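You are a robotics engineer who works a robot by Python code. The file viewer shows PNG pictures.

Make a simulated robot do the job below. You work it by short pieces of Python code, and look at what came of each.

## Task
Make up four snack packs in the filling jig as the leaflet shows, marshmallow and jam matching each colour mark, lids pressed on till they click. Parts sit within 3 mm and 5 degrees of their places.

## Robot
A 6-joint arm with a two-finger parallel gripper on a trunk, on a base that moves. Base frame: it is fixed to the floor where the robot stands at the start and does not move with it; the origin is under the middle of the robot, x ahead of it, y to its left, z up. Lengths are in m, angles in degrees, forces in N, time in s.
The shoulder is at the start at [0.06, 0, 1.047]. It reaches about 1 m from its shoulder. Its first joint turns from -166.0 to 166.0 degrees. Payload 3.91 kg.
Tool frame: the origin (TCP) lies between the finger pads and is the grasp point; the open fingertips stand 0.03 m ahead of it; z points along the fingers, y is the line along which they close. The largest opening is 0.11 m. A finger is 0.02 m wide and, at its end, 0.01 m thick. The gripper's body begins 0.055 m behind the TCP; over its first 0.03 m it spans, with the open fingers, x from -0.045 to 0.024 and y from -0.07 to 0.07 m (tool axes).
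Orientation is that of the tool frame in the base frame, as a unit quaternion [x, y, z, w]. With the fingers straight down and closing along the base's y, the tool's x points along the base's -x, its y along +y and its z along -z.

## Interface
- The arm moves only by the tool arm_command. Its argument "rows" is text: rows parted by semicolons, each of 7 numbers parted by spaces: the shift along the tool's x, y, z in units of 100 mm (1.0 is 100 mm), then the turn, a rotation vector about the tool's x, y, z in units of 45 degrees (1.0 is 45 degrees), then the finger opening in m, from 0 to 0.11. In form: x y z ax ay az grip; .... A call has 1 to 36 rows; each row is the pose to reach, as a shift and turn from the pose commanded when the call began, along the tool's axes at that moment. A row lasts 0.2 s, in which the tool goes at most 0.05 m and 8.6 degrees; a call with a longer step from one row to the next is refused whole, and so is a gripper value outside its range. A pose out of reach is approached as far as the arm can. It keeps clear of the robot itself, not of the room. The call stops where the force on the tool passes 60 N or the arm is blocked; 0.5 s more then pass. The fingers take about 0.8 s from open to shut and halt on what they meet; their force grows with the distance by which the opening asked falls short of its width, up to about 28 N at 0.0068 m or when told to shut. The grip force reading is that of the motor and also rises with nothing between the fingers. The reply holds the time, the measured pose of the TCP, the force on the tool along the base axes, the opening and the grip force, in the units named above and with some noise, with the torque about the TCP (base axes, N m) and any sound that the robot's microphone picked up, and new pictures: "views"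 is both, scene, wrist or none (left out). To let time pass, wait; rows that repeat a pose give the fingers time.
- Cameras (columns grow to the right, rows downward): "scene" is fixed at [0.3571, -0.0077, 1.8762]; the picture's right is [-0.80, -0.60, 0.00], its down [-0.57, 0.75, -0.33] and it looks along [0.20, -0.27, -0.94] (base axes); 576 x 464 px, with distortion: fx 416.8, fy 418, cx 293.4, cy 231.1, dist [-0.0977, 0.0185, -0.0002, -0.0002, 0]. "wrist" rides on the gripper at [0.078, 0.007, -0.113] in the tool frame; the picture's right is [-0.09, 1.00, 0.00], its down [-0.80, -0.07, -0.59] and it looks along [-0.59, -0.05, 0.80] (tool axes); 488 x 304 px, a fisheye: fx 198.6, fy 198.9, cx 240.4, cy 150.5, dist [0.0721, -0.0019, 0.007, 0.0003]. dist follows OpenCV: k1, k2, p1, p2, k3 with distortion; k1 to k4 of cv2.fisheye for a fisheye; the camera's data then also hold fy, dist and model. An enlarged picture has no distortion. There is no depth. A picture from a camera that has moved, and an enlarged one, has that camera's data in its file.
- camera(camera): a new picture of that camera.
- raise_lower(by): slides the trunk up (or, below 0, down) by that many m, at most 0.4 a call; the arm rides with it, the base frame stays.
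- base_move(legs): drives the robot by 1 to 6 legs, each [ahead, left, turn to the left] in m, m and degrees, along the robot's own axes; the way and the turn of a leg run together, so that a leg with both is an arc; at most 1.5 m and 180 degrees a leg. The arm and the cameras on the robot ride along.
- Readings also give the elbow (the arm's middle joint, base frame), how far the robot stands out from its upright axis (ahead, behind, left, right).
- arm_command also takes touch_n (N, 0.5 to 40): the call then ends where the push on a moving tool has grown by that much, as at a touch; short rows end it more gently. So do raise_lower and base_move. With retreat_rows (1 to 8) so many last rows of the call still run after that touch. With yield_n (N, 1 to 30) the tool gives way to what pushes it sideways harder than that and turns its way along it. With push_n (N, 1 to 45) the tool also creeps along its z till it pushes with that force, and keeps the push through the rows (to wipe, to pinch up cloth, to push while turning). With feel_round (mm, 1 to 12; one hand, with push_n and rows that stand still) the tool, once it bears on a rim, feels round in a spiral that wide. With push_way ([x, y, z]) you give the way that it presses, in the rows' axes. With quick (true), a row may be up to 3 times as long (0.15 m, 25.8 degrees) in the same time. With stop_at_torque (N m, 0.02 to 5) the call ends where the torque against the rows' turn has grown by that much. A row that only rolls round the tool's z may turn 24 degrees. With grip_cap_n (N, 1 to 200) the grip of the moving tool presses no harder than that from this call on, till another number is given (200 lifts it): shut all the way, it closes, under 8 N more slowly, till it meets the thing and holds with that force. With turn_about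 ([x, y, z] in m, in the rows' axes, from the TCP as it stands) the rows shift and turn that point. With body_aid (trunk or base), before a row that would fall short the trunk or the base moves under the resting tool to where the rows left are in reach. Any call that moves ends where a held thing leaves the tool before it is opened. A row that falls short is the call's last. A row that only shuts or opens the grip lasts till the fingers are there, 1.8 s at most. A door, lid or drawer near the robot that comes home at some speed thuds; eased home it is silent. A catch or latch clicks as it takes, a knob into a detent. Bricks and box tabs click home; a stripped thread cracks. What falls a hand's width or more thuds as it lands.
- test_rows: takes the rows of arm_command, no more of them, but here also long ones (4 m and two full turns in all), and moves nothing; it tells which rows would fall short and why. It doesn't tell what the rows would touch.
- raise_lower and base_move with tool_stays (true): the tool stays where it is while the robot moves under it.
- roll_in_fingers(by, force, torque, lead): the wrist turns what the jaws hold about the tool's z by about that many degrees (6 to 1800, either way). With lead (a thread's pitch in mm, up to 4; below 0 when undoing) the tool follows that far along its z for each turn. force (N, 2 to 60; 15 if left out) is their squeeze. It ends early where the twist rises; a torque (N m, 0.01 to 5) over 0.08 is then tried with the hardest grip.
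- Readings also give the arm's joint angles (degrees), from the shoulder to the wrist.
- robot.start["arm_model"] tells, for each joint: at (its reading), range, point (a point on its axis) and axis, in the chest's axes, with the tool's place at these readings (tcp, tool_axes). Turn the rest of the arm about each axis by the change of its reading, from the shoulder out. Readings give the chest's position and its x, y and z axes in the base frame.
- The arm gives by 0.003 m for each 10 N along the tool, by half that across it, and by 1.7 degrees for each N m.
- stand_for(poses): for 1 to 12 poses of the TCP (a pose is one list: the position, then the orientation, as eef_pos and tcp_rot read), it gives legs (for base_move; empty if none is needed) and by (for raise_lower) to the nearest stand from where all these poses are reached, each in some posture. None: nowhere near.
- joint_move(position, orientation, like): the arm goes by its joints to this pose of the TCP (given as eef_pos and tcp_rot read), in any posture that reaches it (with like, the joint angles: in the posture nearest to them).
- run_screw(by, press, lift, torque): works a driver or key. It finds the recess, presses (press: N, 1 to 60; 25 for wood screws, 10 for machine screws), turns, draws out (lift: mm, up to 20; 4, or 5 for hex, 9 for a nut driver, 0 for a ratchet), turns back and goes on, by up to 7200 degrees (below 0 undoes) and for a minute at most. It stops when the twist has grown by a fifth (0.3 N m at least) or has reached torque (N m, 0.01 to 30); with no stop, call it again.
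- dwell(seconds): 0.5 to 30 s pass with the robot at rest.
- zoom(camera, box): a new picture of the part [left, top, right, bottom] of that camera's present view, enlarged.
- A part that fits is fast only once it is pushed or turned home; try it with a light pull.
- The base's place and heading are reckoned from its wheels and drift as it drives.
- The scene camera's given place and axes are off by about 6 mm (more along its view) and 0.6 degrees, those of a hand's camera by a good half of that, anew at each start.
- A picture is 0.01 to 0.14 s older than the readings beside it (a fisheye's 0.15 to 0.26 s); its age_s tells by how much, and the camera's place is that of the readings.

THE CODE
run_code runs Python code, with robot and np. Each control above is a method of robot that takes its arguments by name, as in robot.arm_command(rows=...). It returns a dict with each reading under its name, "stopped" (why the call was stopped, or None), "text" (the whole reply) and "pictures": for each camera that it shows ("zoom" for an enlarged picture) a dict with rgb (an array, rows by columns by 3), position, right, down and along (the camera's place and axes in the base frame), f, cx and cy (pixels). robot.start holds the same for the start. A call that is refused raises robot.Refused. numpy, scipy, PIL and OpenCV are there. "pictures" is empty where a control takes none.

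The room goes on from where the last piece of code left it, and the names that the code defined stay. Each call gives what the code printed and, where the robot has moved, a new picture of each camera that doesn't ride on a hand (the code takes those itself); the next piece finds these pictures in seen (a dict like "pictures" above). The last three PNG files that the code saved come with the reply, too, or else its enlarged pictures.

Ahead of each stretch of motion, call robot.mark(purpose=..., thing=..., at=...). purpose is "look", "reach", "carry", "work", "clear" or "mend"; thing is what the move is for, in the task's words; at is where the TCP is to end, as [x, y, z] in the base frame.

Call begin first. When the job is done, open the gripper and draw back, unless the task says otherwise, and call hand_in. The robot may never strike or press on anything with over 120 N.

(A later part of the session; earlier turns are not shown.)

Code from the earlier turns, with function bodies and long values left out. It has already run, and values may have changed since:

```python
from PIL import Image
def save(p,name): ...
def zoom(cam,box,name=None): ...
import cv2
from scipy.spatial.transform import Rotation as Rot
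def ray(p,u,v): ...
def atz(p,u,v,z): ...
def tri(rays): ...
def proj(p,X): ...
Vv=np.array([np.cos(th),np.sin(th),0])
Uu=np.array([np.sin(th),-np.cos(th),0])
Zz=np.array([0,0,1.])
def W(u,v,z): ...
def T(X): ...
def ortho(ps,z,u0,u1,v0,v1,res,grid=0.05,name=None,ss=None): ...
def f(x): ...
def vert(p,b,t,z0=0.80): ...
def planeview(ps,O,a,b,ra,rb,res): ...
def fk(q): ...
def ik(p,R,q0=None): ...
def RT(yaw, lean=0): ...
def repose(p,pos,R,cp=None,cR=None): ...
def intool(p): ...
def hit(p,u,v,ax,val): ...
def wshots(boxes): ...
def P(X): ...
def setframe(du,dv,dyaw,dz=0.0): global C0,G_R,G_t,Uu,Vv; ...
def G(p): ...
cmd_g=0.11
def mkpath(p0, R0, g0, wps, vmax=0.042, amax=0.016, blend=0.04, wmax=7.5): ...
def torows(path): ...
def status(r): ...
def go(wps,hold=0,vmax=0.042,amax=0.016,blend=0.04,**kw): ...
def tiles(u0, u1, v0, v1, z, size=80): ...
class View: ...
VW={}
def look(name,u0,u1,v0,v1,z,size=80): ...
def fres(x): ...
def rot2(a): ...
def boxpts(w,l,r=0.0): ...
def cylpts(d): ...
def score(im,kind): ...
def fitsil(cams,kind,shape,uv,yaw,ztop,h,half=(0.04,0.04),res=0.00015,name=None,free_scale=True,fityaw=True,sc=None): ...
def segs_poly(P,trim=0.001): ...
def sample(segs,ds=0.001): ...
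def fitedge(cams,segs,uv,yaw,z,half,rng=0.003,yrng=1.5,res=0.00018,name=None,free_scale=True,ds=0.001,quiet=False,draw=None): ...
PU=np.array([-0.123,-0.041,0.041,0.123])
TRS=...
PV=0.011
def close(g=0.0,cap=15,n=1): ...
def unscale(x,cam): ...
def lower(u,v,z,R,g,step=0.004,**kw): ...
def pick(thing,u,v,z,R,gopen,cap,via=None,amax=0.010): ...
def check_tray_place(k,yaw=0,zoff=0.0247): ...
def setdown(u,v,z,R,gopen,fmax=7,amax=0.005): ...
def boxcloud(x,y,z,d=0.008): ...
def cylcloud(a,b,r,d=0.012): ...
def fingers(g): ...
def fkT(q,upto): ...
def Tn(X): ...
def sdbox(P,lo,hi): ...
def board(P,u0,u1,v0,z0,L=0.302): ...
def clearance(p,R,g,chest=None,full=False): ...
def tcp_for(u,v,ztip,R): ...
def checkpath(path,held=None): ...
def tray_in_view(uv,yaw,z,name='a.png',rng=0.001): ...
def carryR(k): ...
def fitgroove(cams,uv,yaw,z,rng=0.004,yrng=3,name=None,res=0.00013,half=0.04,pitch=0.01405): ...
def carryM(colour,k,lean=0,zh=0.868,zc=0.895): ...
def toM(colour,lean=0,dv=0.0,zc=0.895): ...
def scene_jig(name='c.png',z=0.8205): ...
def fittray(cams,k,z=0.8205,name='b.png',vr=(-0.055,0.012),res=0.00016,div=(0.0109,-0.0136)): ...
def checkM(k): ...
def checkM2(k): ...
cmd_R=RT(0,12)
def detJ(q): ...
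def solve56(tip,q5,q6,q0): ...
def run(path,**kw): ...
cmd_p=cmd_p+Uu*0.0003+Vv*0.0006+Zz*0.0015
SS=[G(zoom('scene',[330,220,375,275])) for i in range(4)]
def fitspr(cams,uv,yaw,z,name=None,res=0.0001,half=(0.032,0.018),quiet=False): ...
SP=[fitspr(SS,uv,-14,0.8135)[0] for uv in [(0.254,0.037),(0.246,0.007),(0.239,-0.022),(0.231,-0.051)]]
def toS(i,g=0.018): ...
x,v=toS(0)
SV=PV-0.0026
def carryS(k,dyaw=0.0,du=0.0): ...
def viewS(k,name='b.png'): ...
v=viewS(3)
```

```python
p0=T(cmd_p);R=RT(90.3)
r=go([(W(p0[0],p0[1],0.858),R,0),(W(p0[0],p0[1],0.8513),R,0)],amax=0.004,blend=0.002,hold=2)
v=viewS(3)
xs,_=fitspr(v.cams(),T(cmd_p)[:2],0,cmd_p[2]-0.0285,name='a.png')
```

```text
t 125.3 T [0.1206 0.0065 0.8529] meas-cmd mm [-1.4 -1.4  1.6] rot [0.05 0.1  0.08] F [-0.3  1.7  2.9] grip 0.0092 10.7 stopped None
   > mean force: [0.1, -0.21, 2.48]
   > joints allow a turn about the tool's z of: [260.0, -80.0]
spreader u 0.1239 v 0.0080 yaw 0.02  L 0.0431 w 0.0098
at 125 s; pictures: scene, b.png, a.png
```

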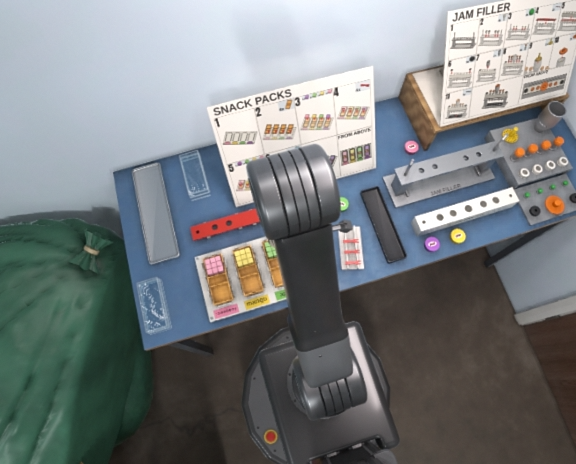

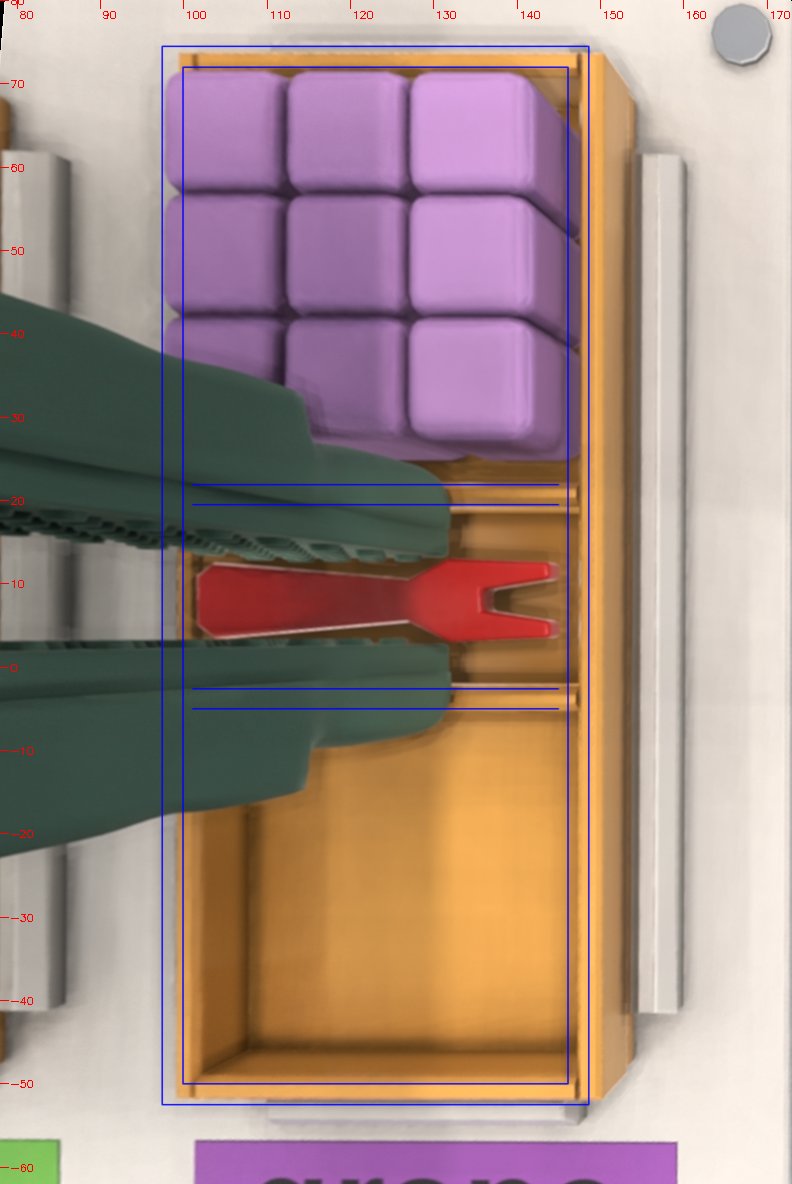

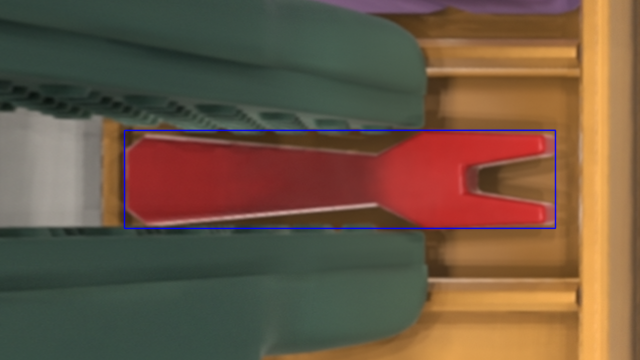

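```python
robot.mark(purpose='clear',thing='spreader',at=list(cmd_p+Zz*0.012))
pb=cmd_p+Zz*0.0005
r=run([(pb,cmd_R,0.0128),(pb,cmd_R,0.0128),(pb,cmd_R,0.0128)])
v=viewS(3)
xs,_=fitspr(v.cams(),T(cmd_p)[:2],0,0.8115,name='a.png')
```

```text
t 126.1 T [0.1206 0.0066 0.8529] meas-cmd mm [-1.4 -1.3  1.1] rot [-0.1   0.05  0.08] F [-0.  -2.2  1.8] grip 0.0129 0.0 stopped None
   > mean force: [-1.11, 0.85, 2.17]
   > joints allow a turn about the tool's z of: [260.0, -80.0]
spreader u 0.1224 v 0.0083 yaw 0.26  L 0.0418 w 0.0097
at 126 s; pictures: scene, b.png, a.png
```

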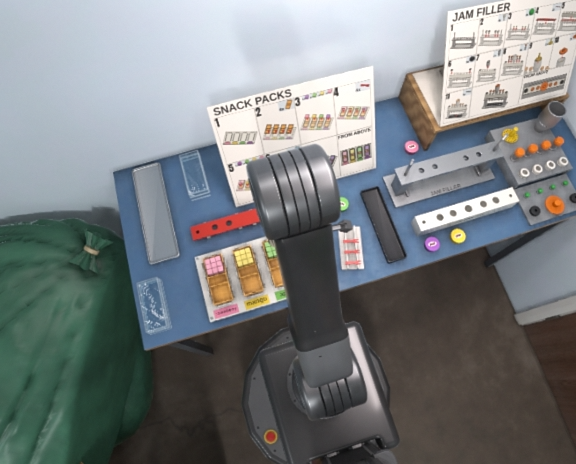

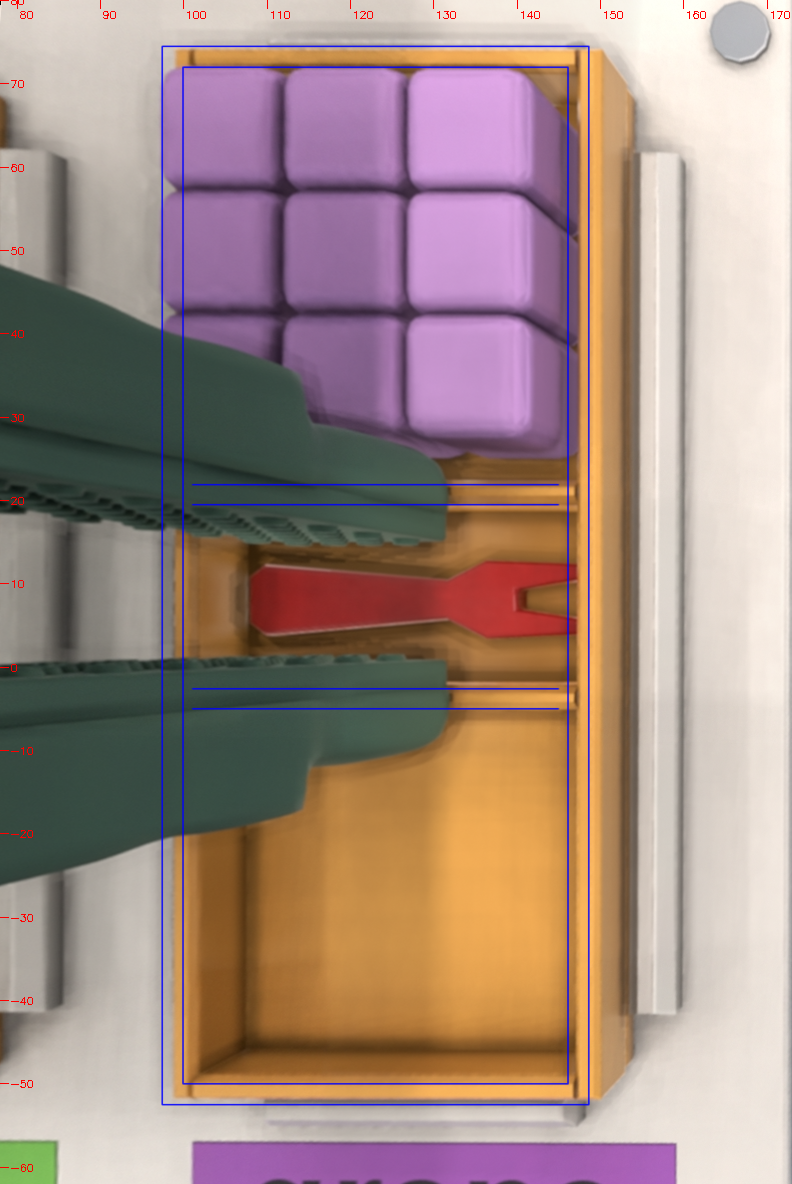

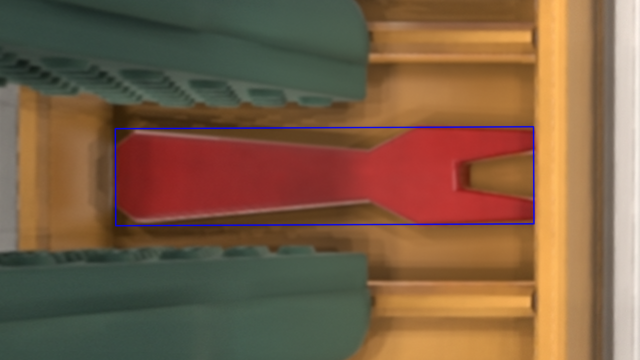

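```python
def getS(i,k):
    x,v=toS(i)
    assert abs(x[0]-SP[i][0])<0.005 and abs(x[1]-SP[i][1])<0.003 and 0.042<x[3]<0.045
    u=x[0]+0.001*(x[3]-0.0433)/0.0005*0.9 if False else x[0]+0.0012
    r=pick('spreader',u,x[1]-0.0002,0.8435,RT(90+x[2]),0.018,10,amax=0.006)
    assert 0.008<r['grip_width']<0.0105
    r=carryS(k,dyaw=0.3,du=-0.001)
    v=viewS(k)
    xs,_=fitspr(v.cams(),T(cmd_p)[:2],0,cmd_p[2]-0.0285,name='a.png');return xs
xs=getS(1,2)
```

```text
t 128.2 T [0.2423 0.0061 0.8574] meas-cmd mm [-2.5 -1.  -0.6] rot [-0.25  0.04  0.06] F [-0.5 -0.1  0. ] grip 0.0172 0.1 stopped None
   > mean force: [-0.18, 0.07, 0.45]
   > joints allow a turn about the tool's z of: [270.0, -70.0]
spreader u 0.2437 v 0.0075 yaw -14.76  L 0.0437 w 0.0104
t 130.0 T [0.2432 0.0076 0.843 ] meas-cmd mm [-1.7  0.3 -0.5] rot [-0.32 -0.06 -0.16] F [-0.7  1.2  1.7] grip 0.009 8.9 stopped None
   > joints allow a turn about the tool's z of: [270.0, -70.0]
t 133.4 T [0.0382 0.0087 0.8622] meas-cmd mm [-1.8  0.8 -1.3] rot [-0.05 -0.1  -0.02] F [-0.2 -0.4 -0.8] grip 0.009 8.6 stopped None
   > mean force: [-0.12, 0.03, 0.24]
   > joints allow a turn about the tool's z of: [250.0, -90.0]
spreader u 0.0394 v 0.0080 yaw 0.28  L 0.0433 w 0.0099
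at 133 s; pictures: scene, b.png, a.png
```

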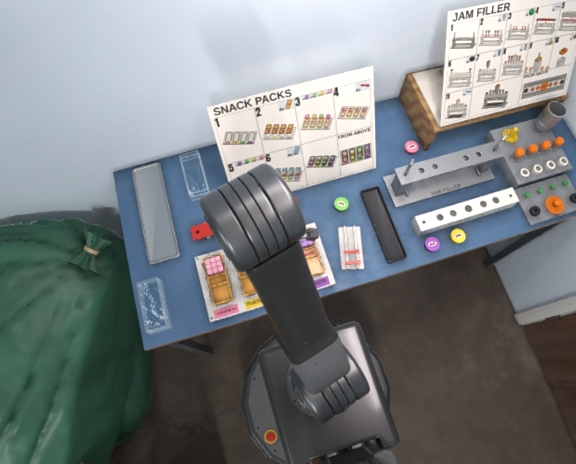

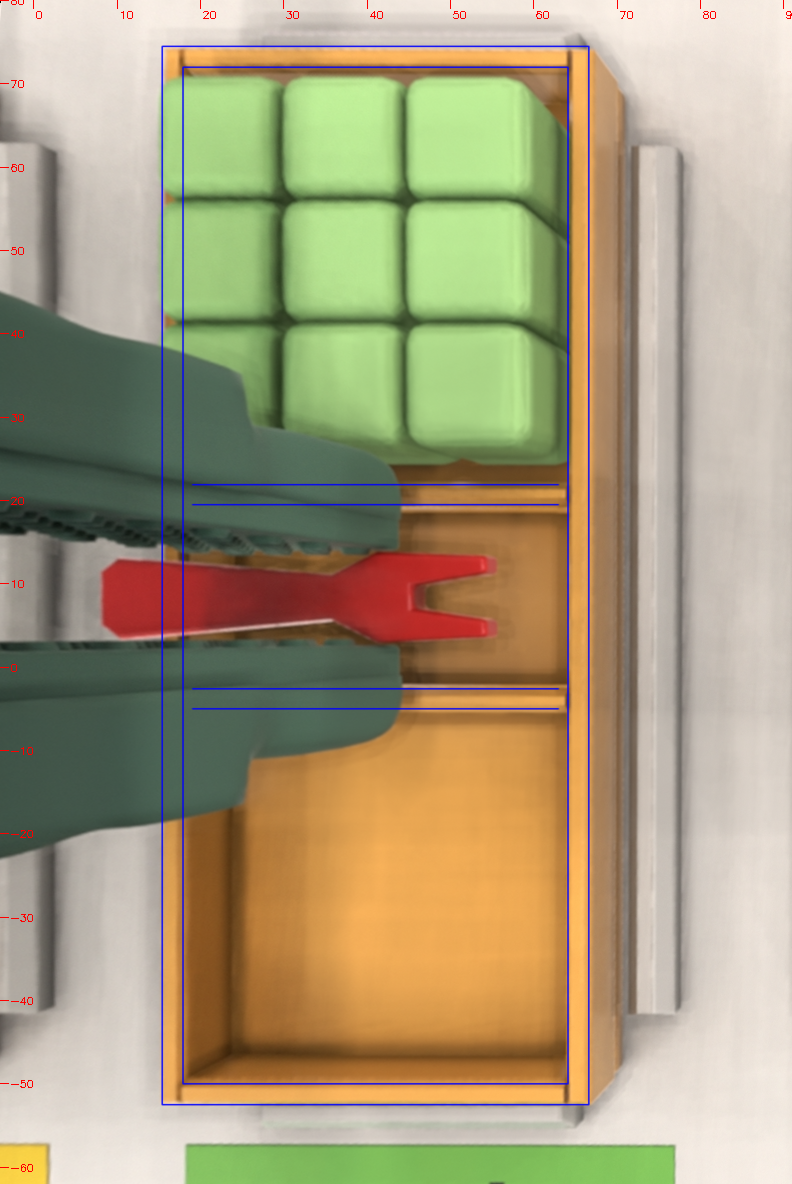

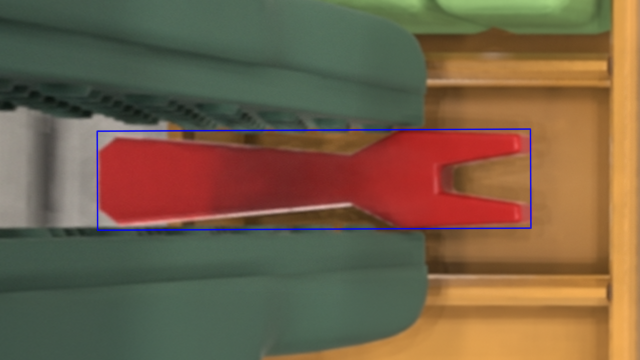

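```python
def tray90(v,k):
    res=0.0001;u0,u1,v0,v1=PU[k]-0.035,PU[k]+0.035,-0.06,0.08
    f=cv2.GaussianBlur(ortho(v.cams(),0.8215,u0,u1,v0,v1,res,grid=None).astype(np.float32),(0,0),1.5);s=(f[...,0]-f[...,2])/(f.sum(2)+30)
    iu=lambda u:int((u-u0)/res);iv=lambda x:int((v1-x)/res)
    a=iu(PU[k]-0.031);L=u0+(a+np.argmax(np.diff(s[iv(-0.027):iv(-0.045),a:iu(PU[k]-0.02)].mean(0)))+.5)*res
    cols=slice(iu(PU[k]+0.005),iu(PU[k]+0.018))
    b=iv(0.079);F=v1-(b+np.argmax(np.diff(s[b:iv(0.070),cols].mean(1)))+.5)*res
    b=iv(-0.048);N=v1-(b+np.argmin(np.diff(s[b:iv(-0.058),cols].mean(1)))+.5)*res
    sc=(F-N)/0.127;c=T(v.cams()[0]['position']);uc=c[0]+(L-c[0])/sc+0.0256;vc=c[1]+((F+N)/2-c[1])/sc
    print('tray u %.4f v %.4f scale %.4f'%(uc,vc,sc));return uc,vc
print(tray90(VW['s'],2))
def dropS(k,du,dv,dyaw):
    p0=T(cmd_p);R=Rot.from_rotvec(Zz*np.radians(dyaw)).as_matrix()@cmd_R
    r=go([(W(p0[0]+du,p0[1]+dv,0.858),R,0),(W(p0[0]+du,p0[1]+dv,0.8525),R,0)],amax=0.004,blend=0.002,hold=1)
    v=viewS(k);uc,vc=tray90(v,k)
    xs,_=fitspr(v.cams(),T(cmd_p)[:2],0,cmd_p[2]-0.0283,name='a.png')
    e=np.array([uc-xs[0],vc-0.0026-xs[1]]);print('left to go mm',e*1000)
    if abs(e).max()>0.0025 or r['contact_force'][2]>5: print('not released');return
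    rows=[]
    pb=cmd_p.copy()
    if abs(e).max()>0.0008: pb=pb+Uu*e[0]+Vv*e[1];rows+=[(pb,R,0),(pb,R,0)]
    robot.mark(purpose='clear',thing='spreader',at=list(cmd_p+Zz*0.012))
    r=run(rows+[(pb,R,0.0128)]*3)
    v=viewS(k);uc,vc=tray90(v,k)
    xs,_=fitspr(v.cams(),T(cmd_p)[:2],0,0.8125,name='a.png');print('lies off by mm',(np.array([xs[0]-uc,xs[1]-vc+0.0026])*1000))
dropS(2,0.0012,0.0002,-0.2)
```

```text
tray u 0.0406 v 0.0108 scale 0.9961
(np.float64(0.04063865463365461), np.float64(0.010826022469065676))
t 134.8 T [0.0395 0.0094 0.852 ] meas-cmd mm [-1.7  1.3 -0.5] rot [-0.05 -0.1   0.18] F [0.3 0.1 0.8] grip 0.009 8.8 stopped None
   > joints allow a turn about the tool's z of: [250.0, -90.0]
tray u 0.0389 v 0.0099 scale 0.9937
spreader u 0.0405 v 0.0082 yaw 0.17  L 0.0432 w 0.0101
left to go mm [-1.6277 -0.8937]
t 135.9 T [0.0375 0.0076 0.851 ] meas-cmd mm [-2.   0.4 -1.5] rot [-0.05 -0.1   0.18] F [-0.1  0.1  1.5] grip 0.0131 0.0 stopped None
   > mean force: [0.11, -0.16, 1.49]
   > joints allow a turn about the tool's z of: [250.0, -90.0]
tray u 0.0391 v 0.0106 scale 0.9961
spreader u 0.0364 v 0.0071 yaw 0.19  L 0.0444 w 0.0103
lies off by mm [-2.7688 -0.9063]
at 136 s; pictures: scene, b.png, a.png
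```

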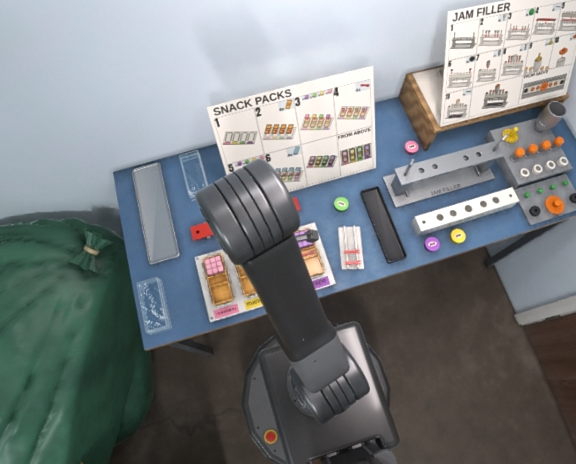

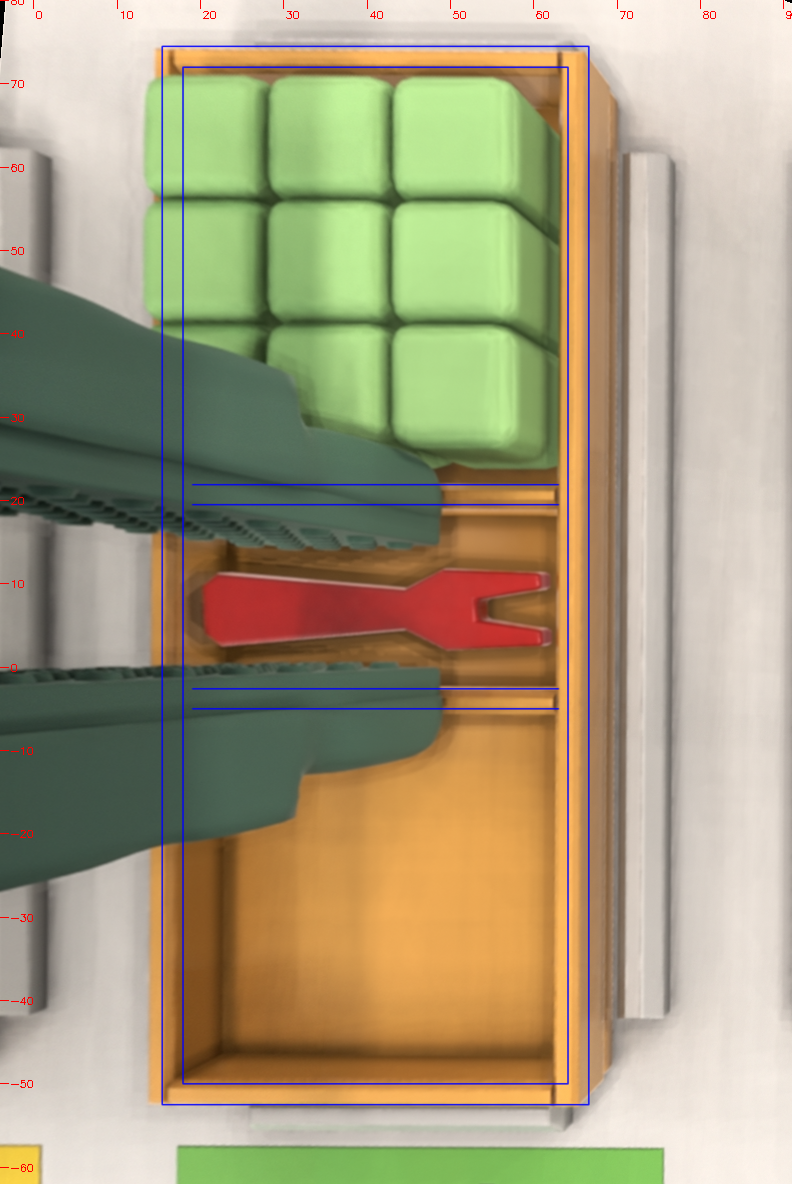

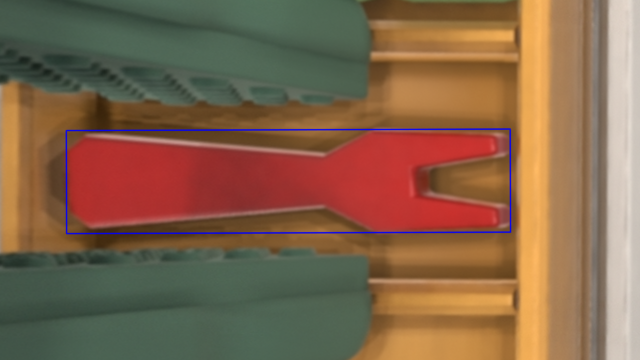

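```python
x,v=toS(2)
sj=scene_jig(z=0.8125)
s2,_=fitspr(sj,(PU[2],SV),0,0.8125,name='b.png')
```

```text
t 139.2 T [ 0.2361 -0.0235  0.8581] meas-cmd mm [-1.2 -1.5  0.1] rot [0.07 0.09 0.09] F [-0.1 -0.3 -0.1] grip 0.018 0.0 stopped None
   > mean force: [0.13, 0.0, 0.21]
   > joints allow a turn about the tool's z of: [270.0, -70.0]
spreader u 0.2354 v -0.0212 yaw -14.88  L 0.0436 w 0.0102
spreader u 0.0402 v 0.0075 yaw -0.60  L 0.0425 w 0.0102
at 139 s; pictures: scene, a.png, c.png, b.png
```

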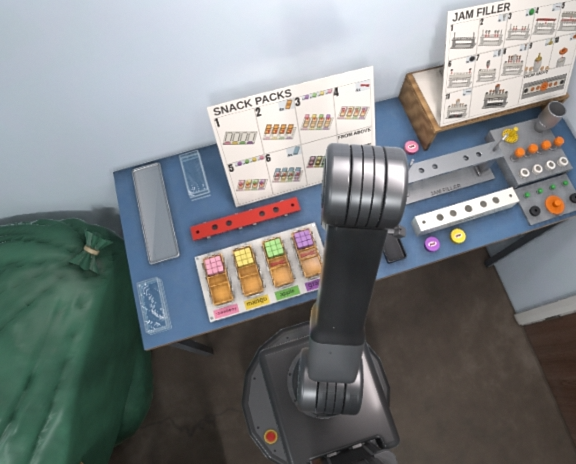

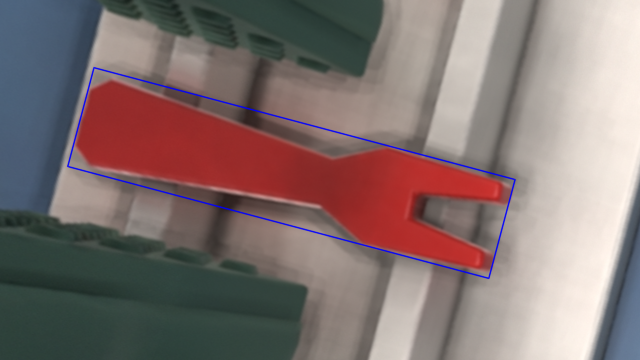

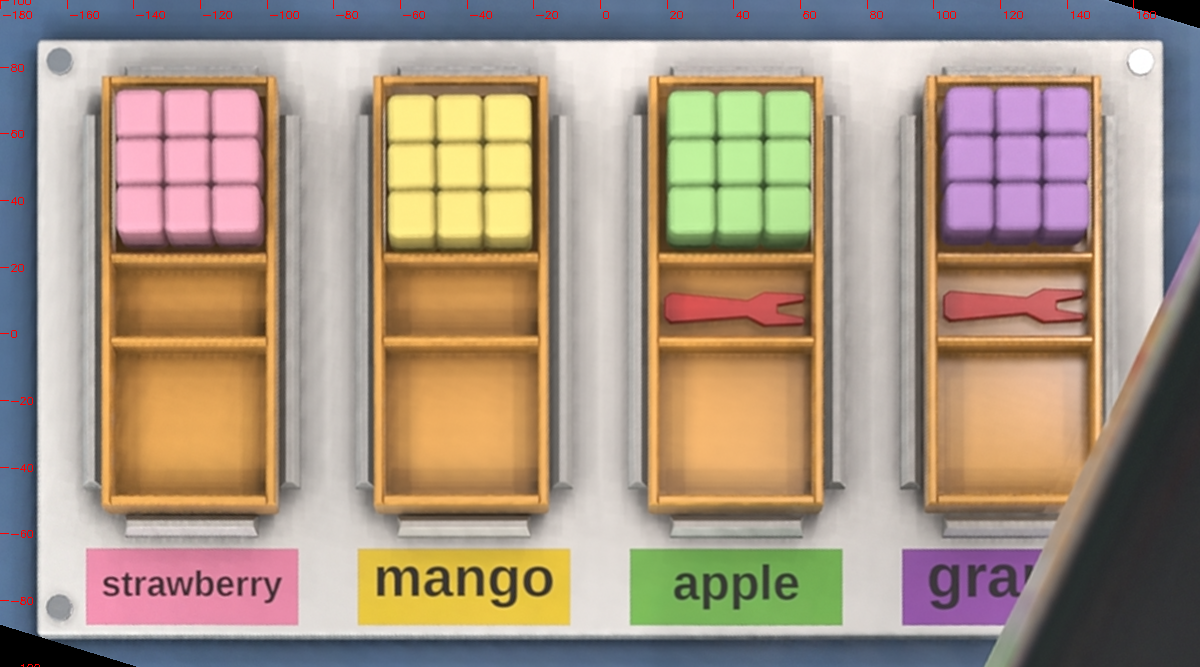

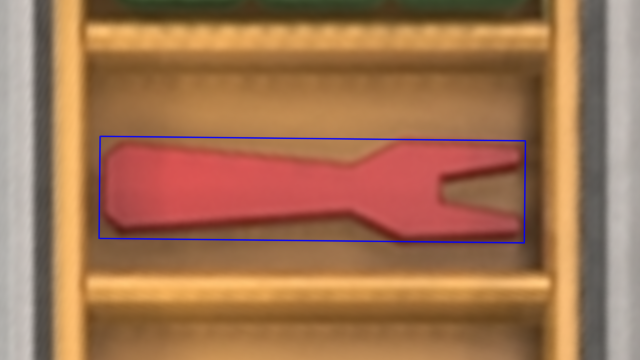

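```python
def takeS(x,k):
    r=pick('spreader',x[0]+0.0014,x[1]-0.0003,0.8436,RT(90+x[2]),0.018,10,amax=0.006)
    assert 0.008<r['grip_width']<0.0105
    r=carryS(k,dyaw=0.1,du=-0.001)
    v=viewS(k);uc,vc=tray90(v,k)
    xs,_=fitspr(v.cams(),T(cmd_p)[:2],0,cmd_p[2]-0.0283,name='a.png')
    e=np.array([uc-xs[0],vc-0.0026-xs[1]]);print('shift mm',e*1000);return e,xs
e,xs=takeS(x,1)
```

```text
t 141.4 T [ 0.2352 -0.021   0.842 ] meas-cmd mm [-1.5  0.5 -1.6] rot [-0.15  0.39 -0.04] F [ 0.2  0.5 -0.1] grip 0.0092 16.7 stopped None
   > joints allow a turn about the tool's z of: [270.0, -70.0]
t 145.1 T [-0.0429  0.0078  0.8616] meas-cmd mm [-0.9 -0.1 -1.9] rot [ 0.1  -0.05  0.13] F [-0.4 -0.1 -0.1] grip 0.0092 16.6 stopped None
   > mean force: [-0.17, -0.07, -0.1]
   > joints allow a turn about the tool's z of: [230.0, -110.0]
tray u -0.0413 v 0.0108 scale 0.9945
spreader u -0.0428 v 0.0080 yaw 0.30  L 0.0431 w 0.0101
shift mm [1.5217 0.2539]
at 145 s; pictures: scene, b.png, a.png
```

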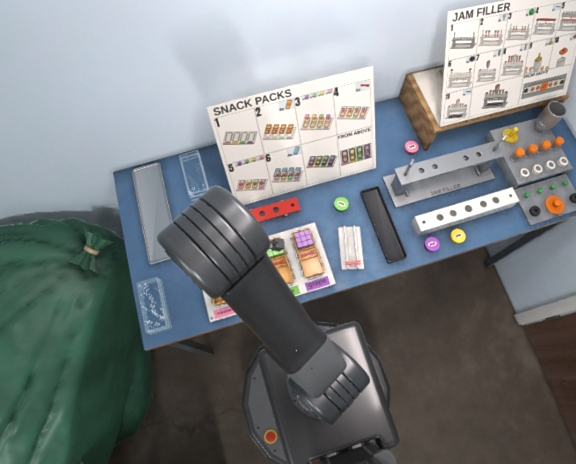

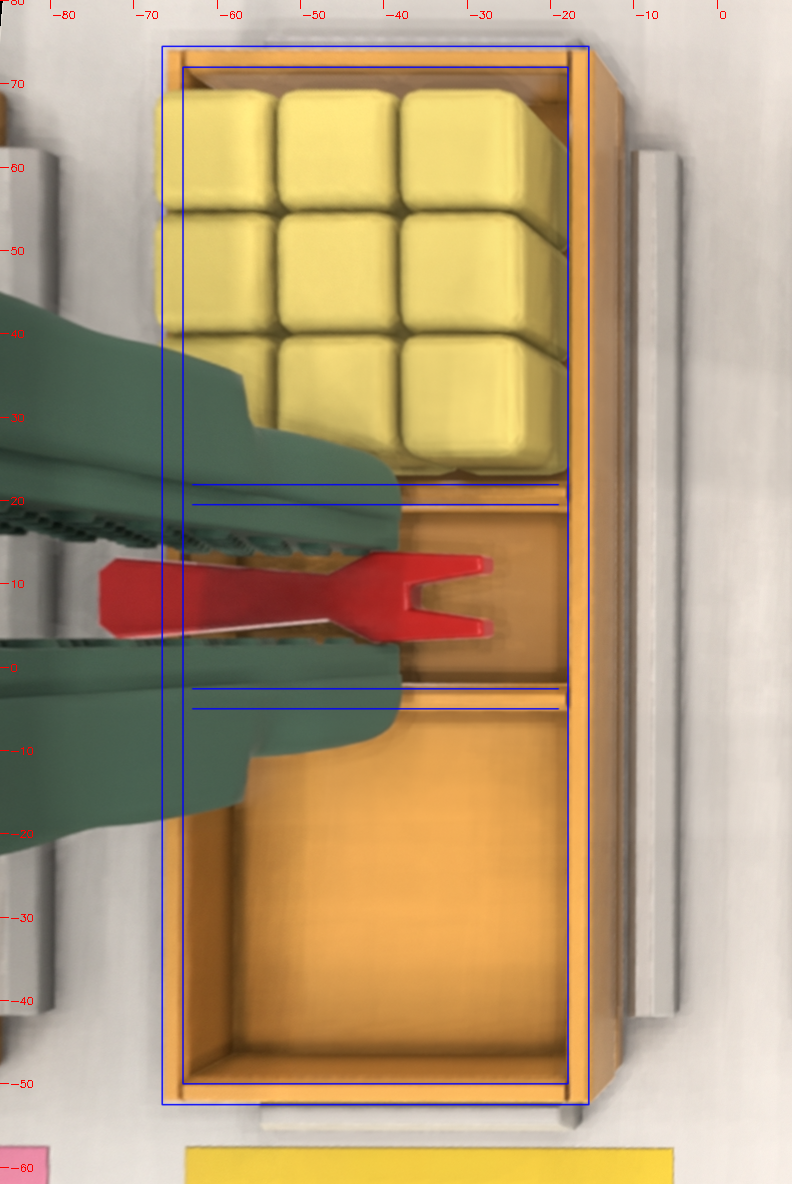

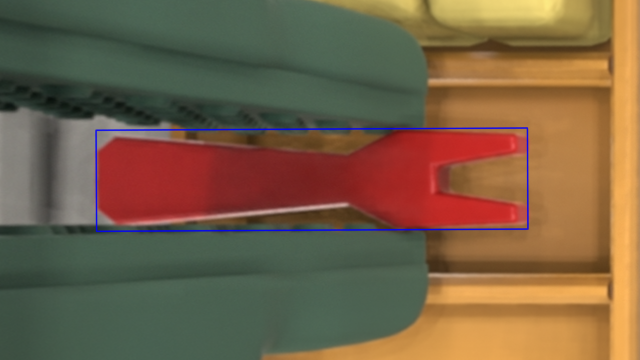

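```python
dropS(1,0.0006,-0.0006,-0.2)
```

```text
t 146.5 T [-0.0428  0.0064  0.8522] meas-cmd mm [-1.4 -0.9 -0.3] rot [ 0.1  -0.05  0.33] F [ 0.  -0.6 -0.2] grip 0.0092 17.0 stopped None
   > joints allow a turn about the tool's z of: [230.0, -110.0]
tray u -0.0423 v 0.0110 scale 0.9921
spreader u -0.0423 v 0.0074 yaw -0.01  L 0.0430 w 0.0101
left to go mm [0.0154 1.0492]
t 147.6 T [-0.0431  0.0078  0.8517] meas-cmd mm [-1.7 -0.6 -0.8] rot [0.   0.   0.33] F [ 0.9 -0.4 -0.6] grip 0.0129 0.1 stopped None
   > mean force: [-0.05, -0.04, 0.2]
   > joints allow a turn about the tool's z of: [230.0, -110.0]
tray u -0.0427 v 0.0110 scale 0.9945
spreader u -0.0438 v 0.0082 yaw 0.17  L 0.0418 w 0.0097
lies off by mm [-1.0405 -0.2657]
at 148 s; pictures: scene, b.png, a.png
```

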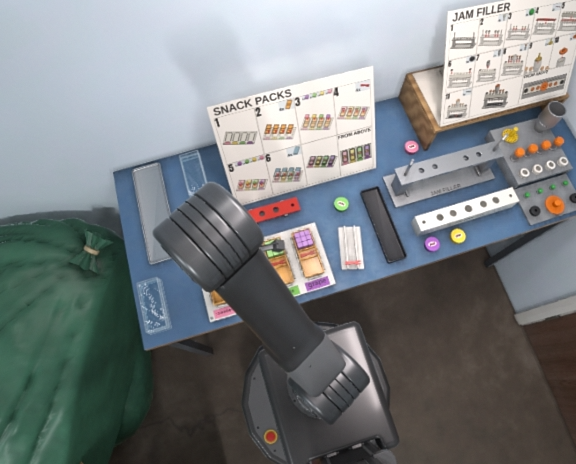

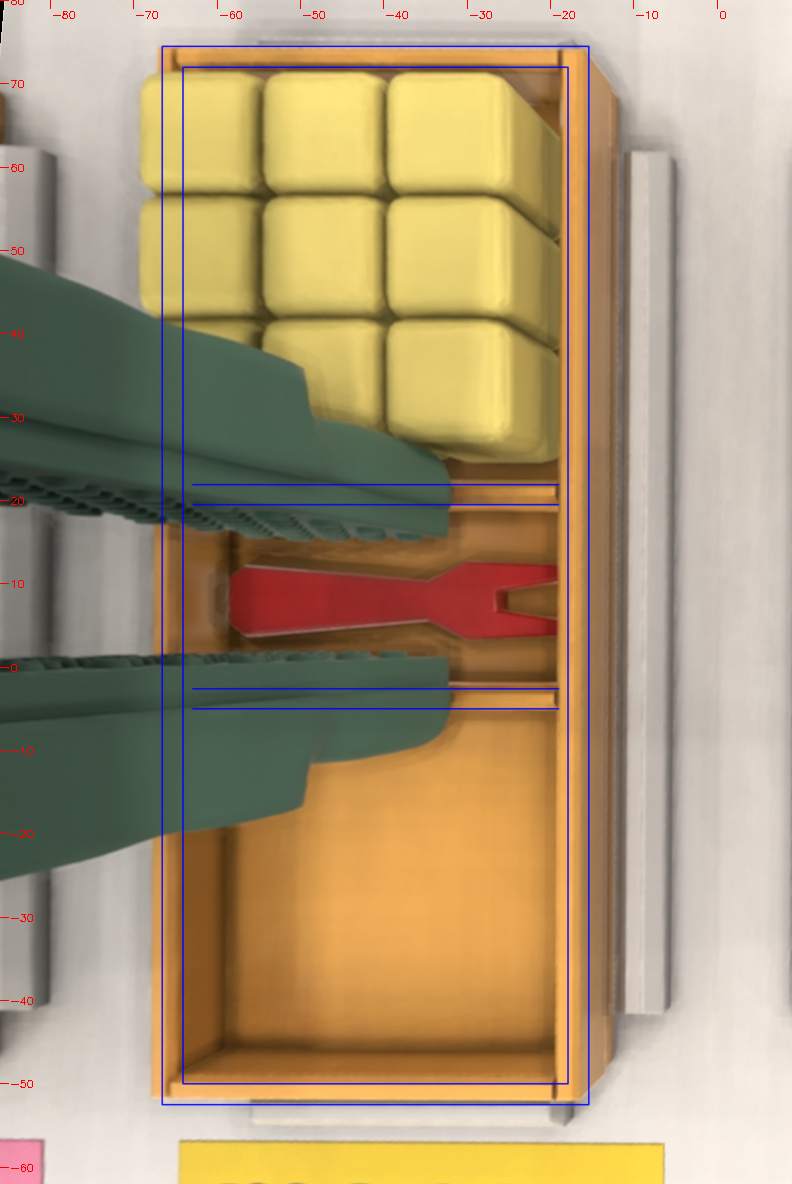

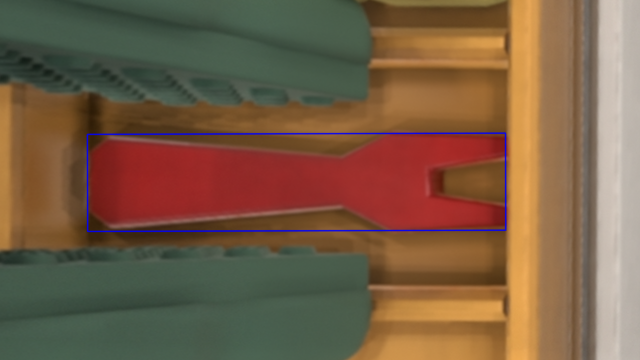

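```python
x,v=toS(3)
assert abs(x[0]-SP[3][0])<0.005 and abs(x[1]-SP[3][1])<0.003 and 0.042<x[3]<0.045
sj=scene_jig(z=0.8125)
e,xs=takeS(x,0)
```

```text
t 150.7 T [ 0.2276 -0.0501  0.8562] meas-cmd mm [-2.1  0.9 -1.8] rot [-0.16 -0.03  0.04] F [-0.3 -0.9  0.4] grip 0.0179 0.1 stopped None
   > mean force: [-0.07, 0.01, 0.2]
   > joints allow a turn about the tool's z of: [270.0, -70.0]
spreader u 0.2275 v -0.0514 yaw -14.52  L 0.0438 w 0.0102
t 152.8 T [ 0.2268 -0.0519  0.8442] meas-cmd mm [-2.1 -0.3  0.6] rot [-0.19  0.13 -0.03] F [0.5 0.6 1. ] grip 0.0088 16.3 stopped None
   > joints allow a turn about the tool's z of: [270.0, -70.0]
t 156.9 T [-0.1265  0.0079  0.864 ] meas-cmd mm [-2.5 -0.   0.5] rot [-0.05  0.15 -0.48] F [ 0.3 -0.6 -0.4] grip 0.0088 15.8 stopped None
   > mean force: [0.18, -0.05, -0.1]
   > joints allow a turn about the tool's z of: [220.0, -120.0]
tray u -0.1219 v 0.0112 scale 0.9976
spreader u -0.1241 v 0.0080 yaw -0.11  L 0.0432 w 0.0100
shift mm [2.2052 0.6237]
at 157 s; pictures: scene, c.png, b.png, a.png
```

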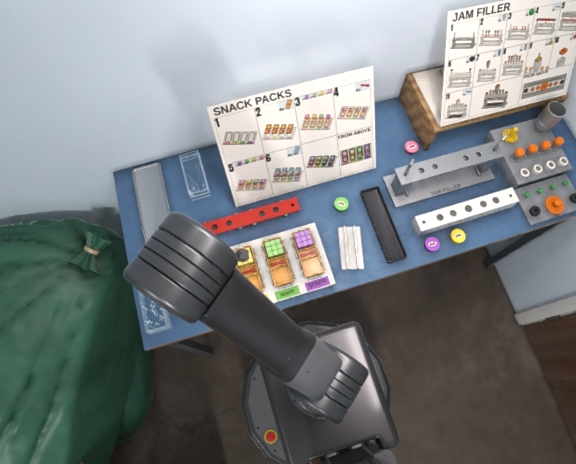

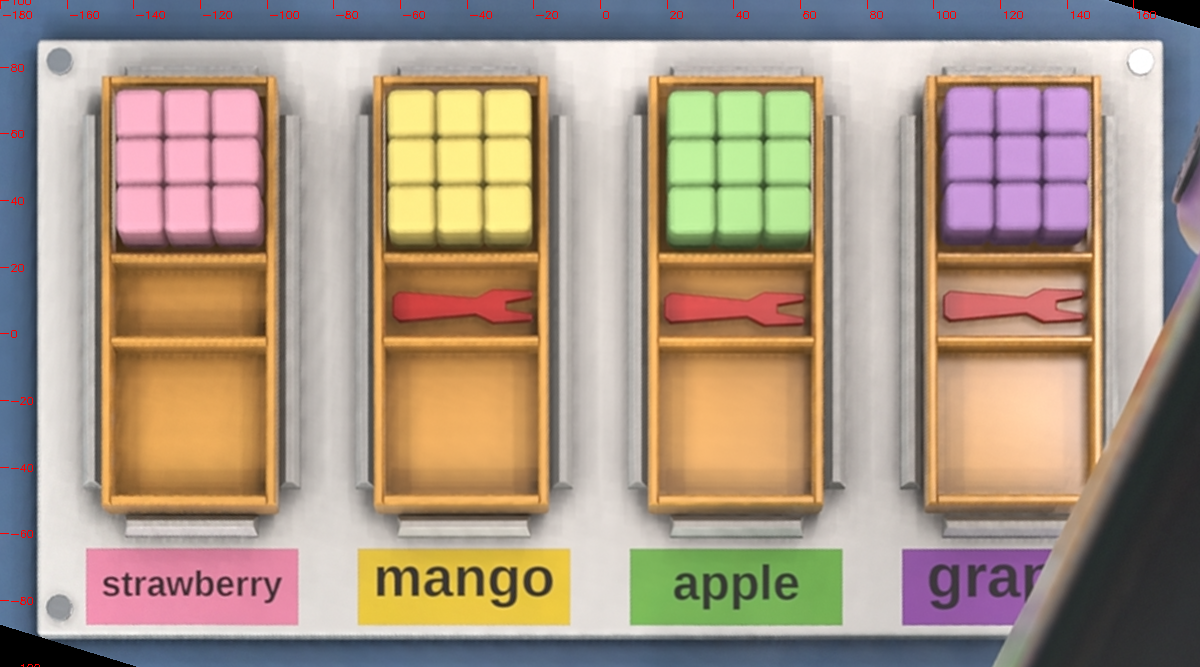

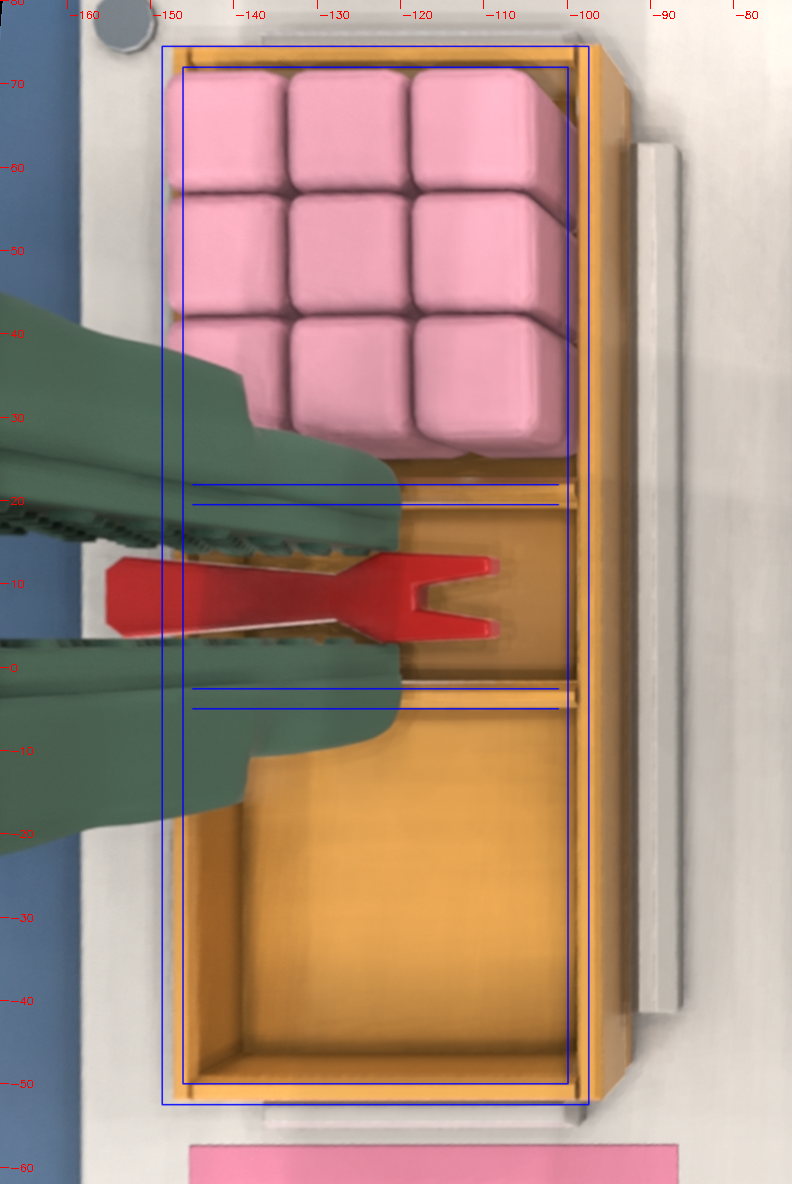

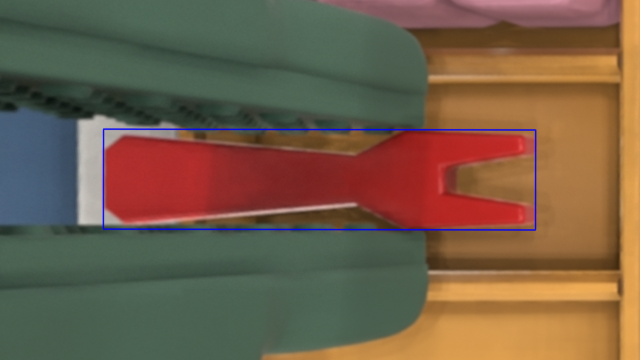

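```python
dropS(0,0.0011,0.0004,0.2)
SJ=[G(zoom('scene',b)) for b in ([320,185,365,221],[410,222,470,270],[390,128,435,164])]
JM={}
ims=[]
for n,uv in (('green',(0.254,0.118)),('purple',(0.452,-0.065)),('yellow',(0.53,-0.065)),('pink',(0.516,0.228))):
    x,im=fitedge(SJ,segs_poly(cylpts(0.04)),uv,0,0.816,(0.04,0.04),rng=0.005,yrng=0,res=0.00025,free_scale=False);JM[n]=x[:2];ims.append(im)
Image.fromarray(np.hstack(ims)).save('c.png')
```

```text
t 158.0 T [-0.1243  0.0085  0.8514] meas-cmd mm [-1.4  0.2 -1.1] rot [-0.05  0.15 -0.02] F [-0.   0.2  0.2] grip 0.0088 16.2 stopped None
   > joints allow a turn about the tool's z of: [220.0, -120.0]
tray u -0.1229 v 0.0107 scale 0.9858
spreader u -0.1231 v 0.0084 yaw 0.19  L 0.0433 w 0.0100
left to go mm [ 0.2001 -0.2399]
t 158.8 T [-0.1242  0.0081  0.8514] meas-cmd mm [-1.3 -0.2 -1.1] rot [-0.2   0.11 -0.02] F [ 0.8 -0.2  0. ] grip 0.0125 0.1 stopped None
   > mean force: [0.04, 0.2, 0.11]
   > joints allow a turn about the tool's z of: [220.0, -120.0]
tray u -0.1231 v 0.0113 scale 0.9953
spreader u -0.1242 v 0.0083 yaw 0.34  L 0.0419 w 0.0098
lies off by mm [-1.0977 -0.3434]
edge fit u 0.2558 v 0.1174 yaw 0.00 scale 1.0000 score 5.1
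edge fit u 0.4537 v -0.0657 yaw 0.00 scale 1.0000 score 17.2
edge fit u 0.5323 v -0.0656 yaw 0.00 scale 1.0000 score 21.5
edge fit u 0.5164 v 0.2292 yaw 0.00 scale 1.0000 score 20.3
at 159 s; pictures: scene, b.png, a.png, c.png
```

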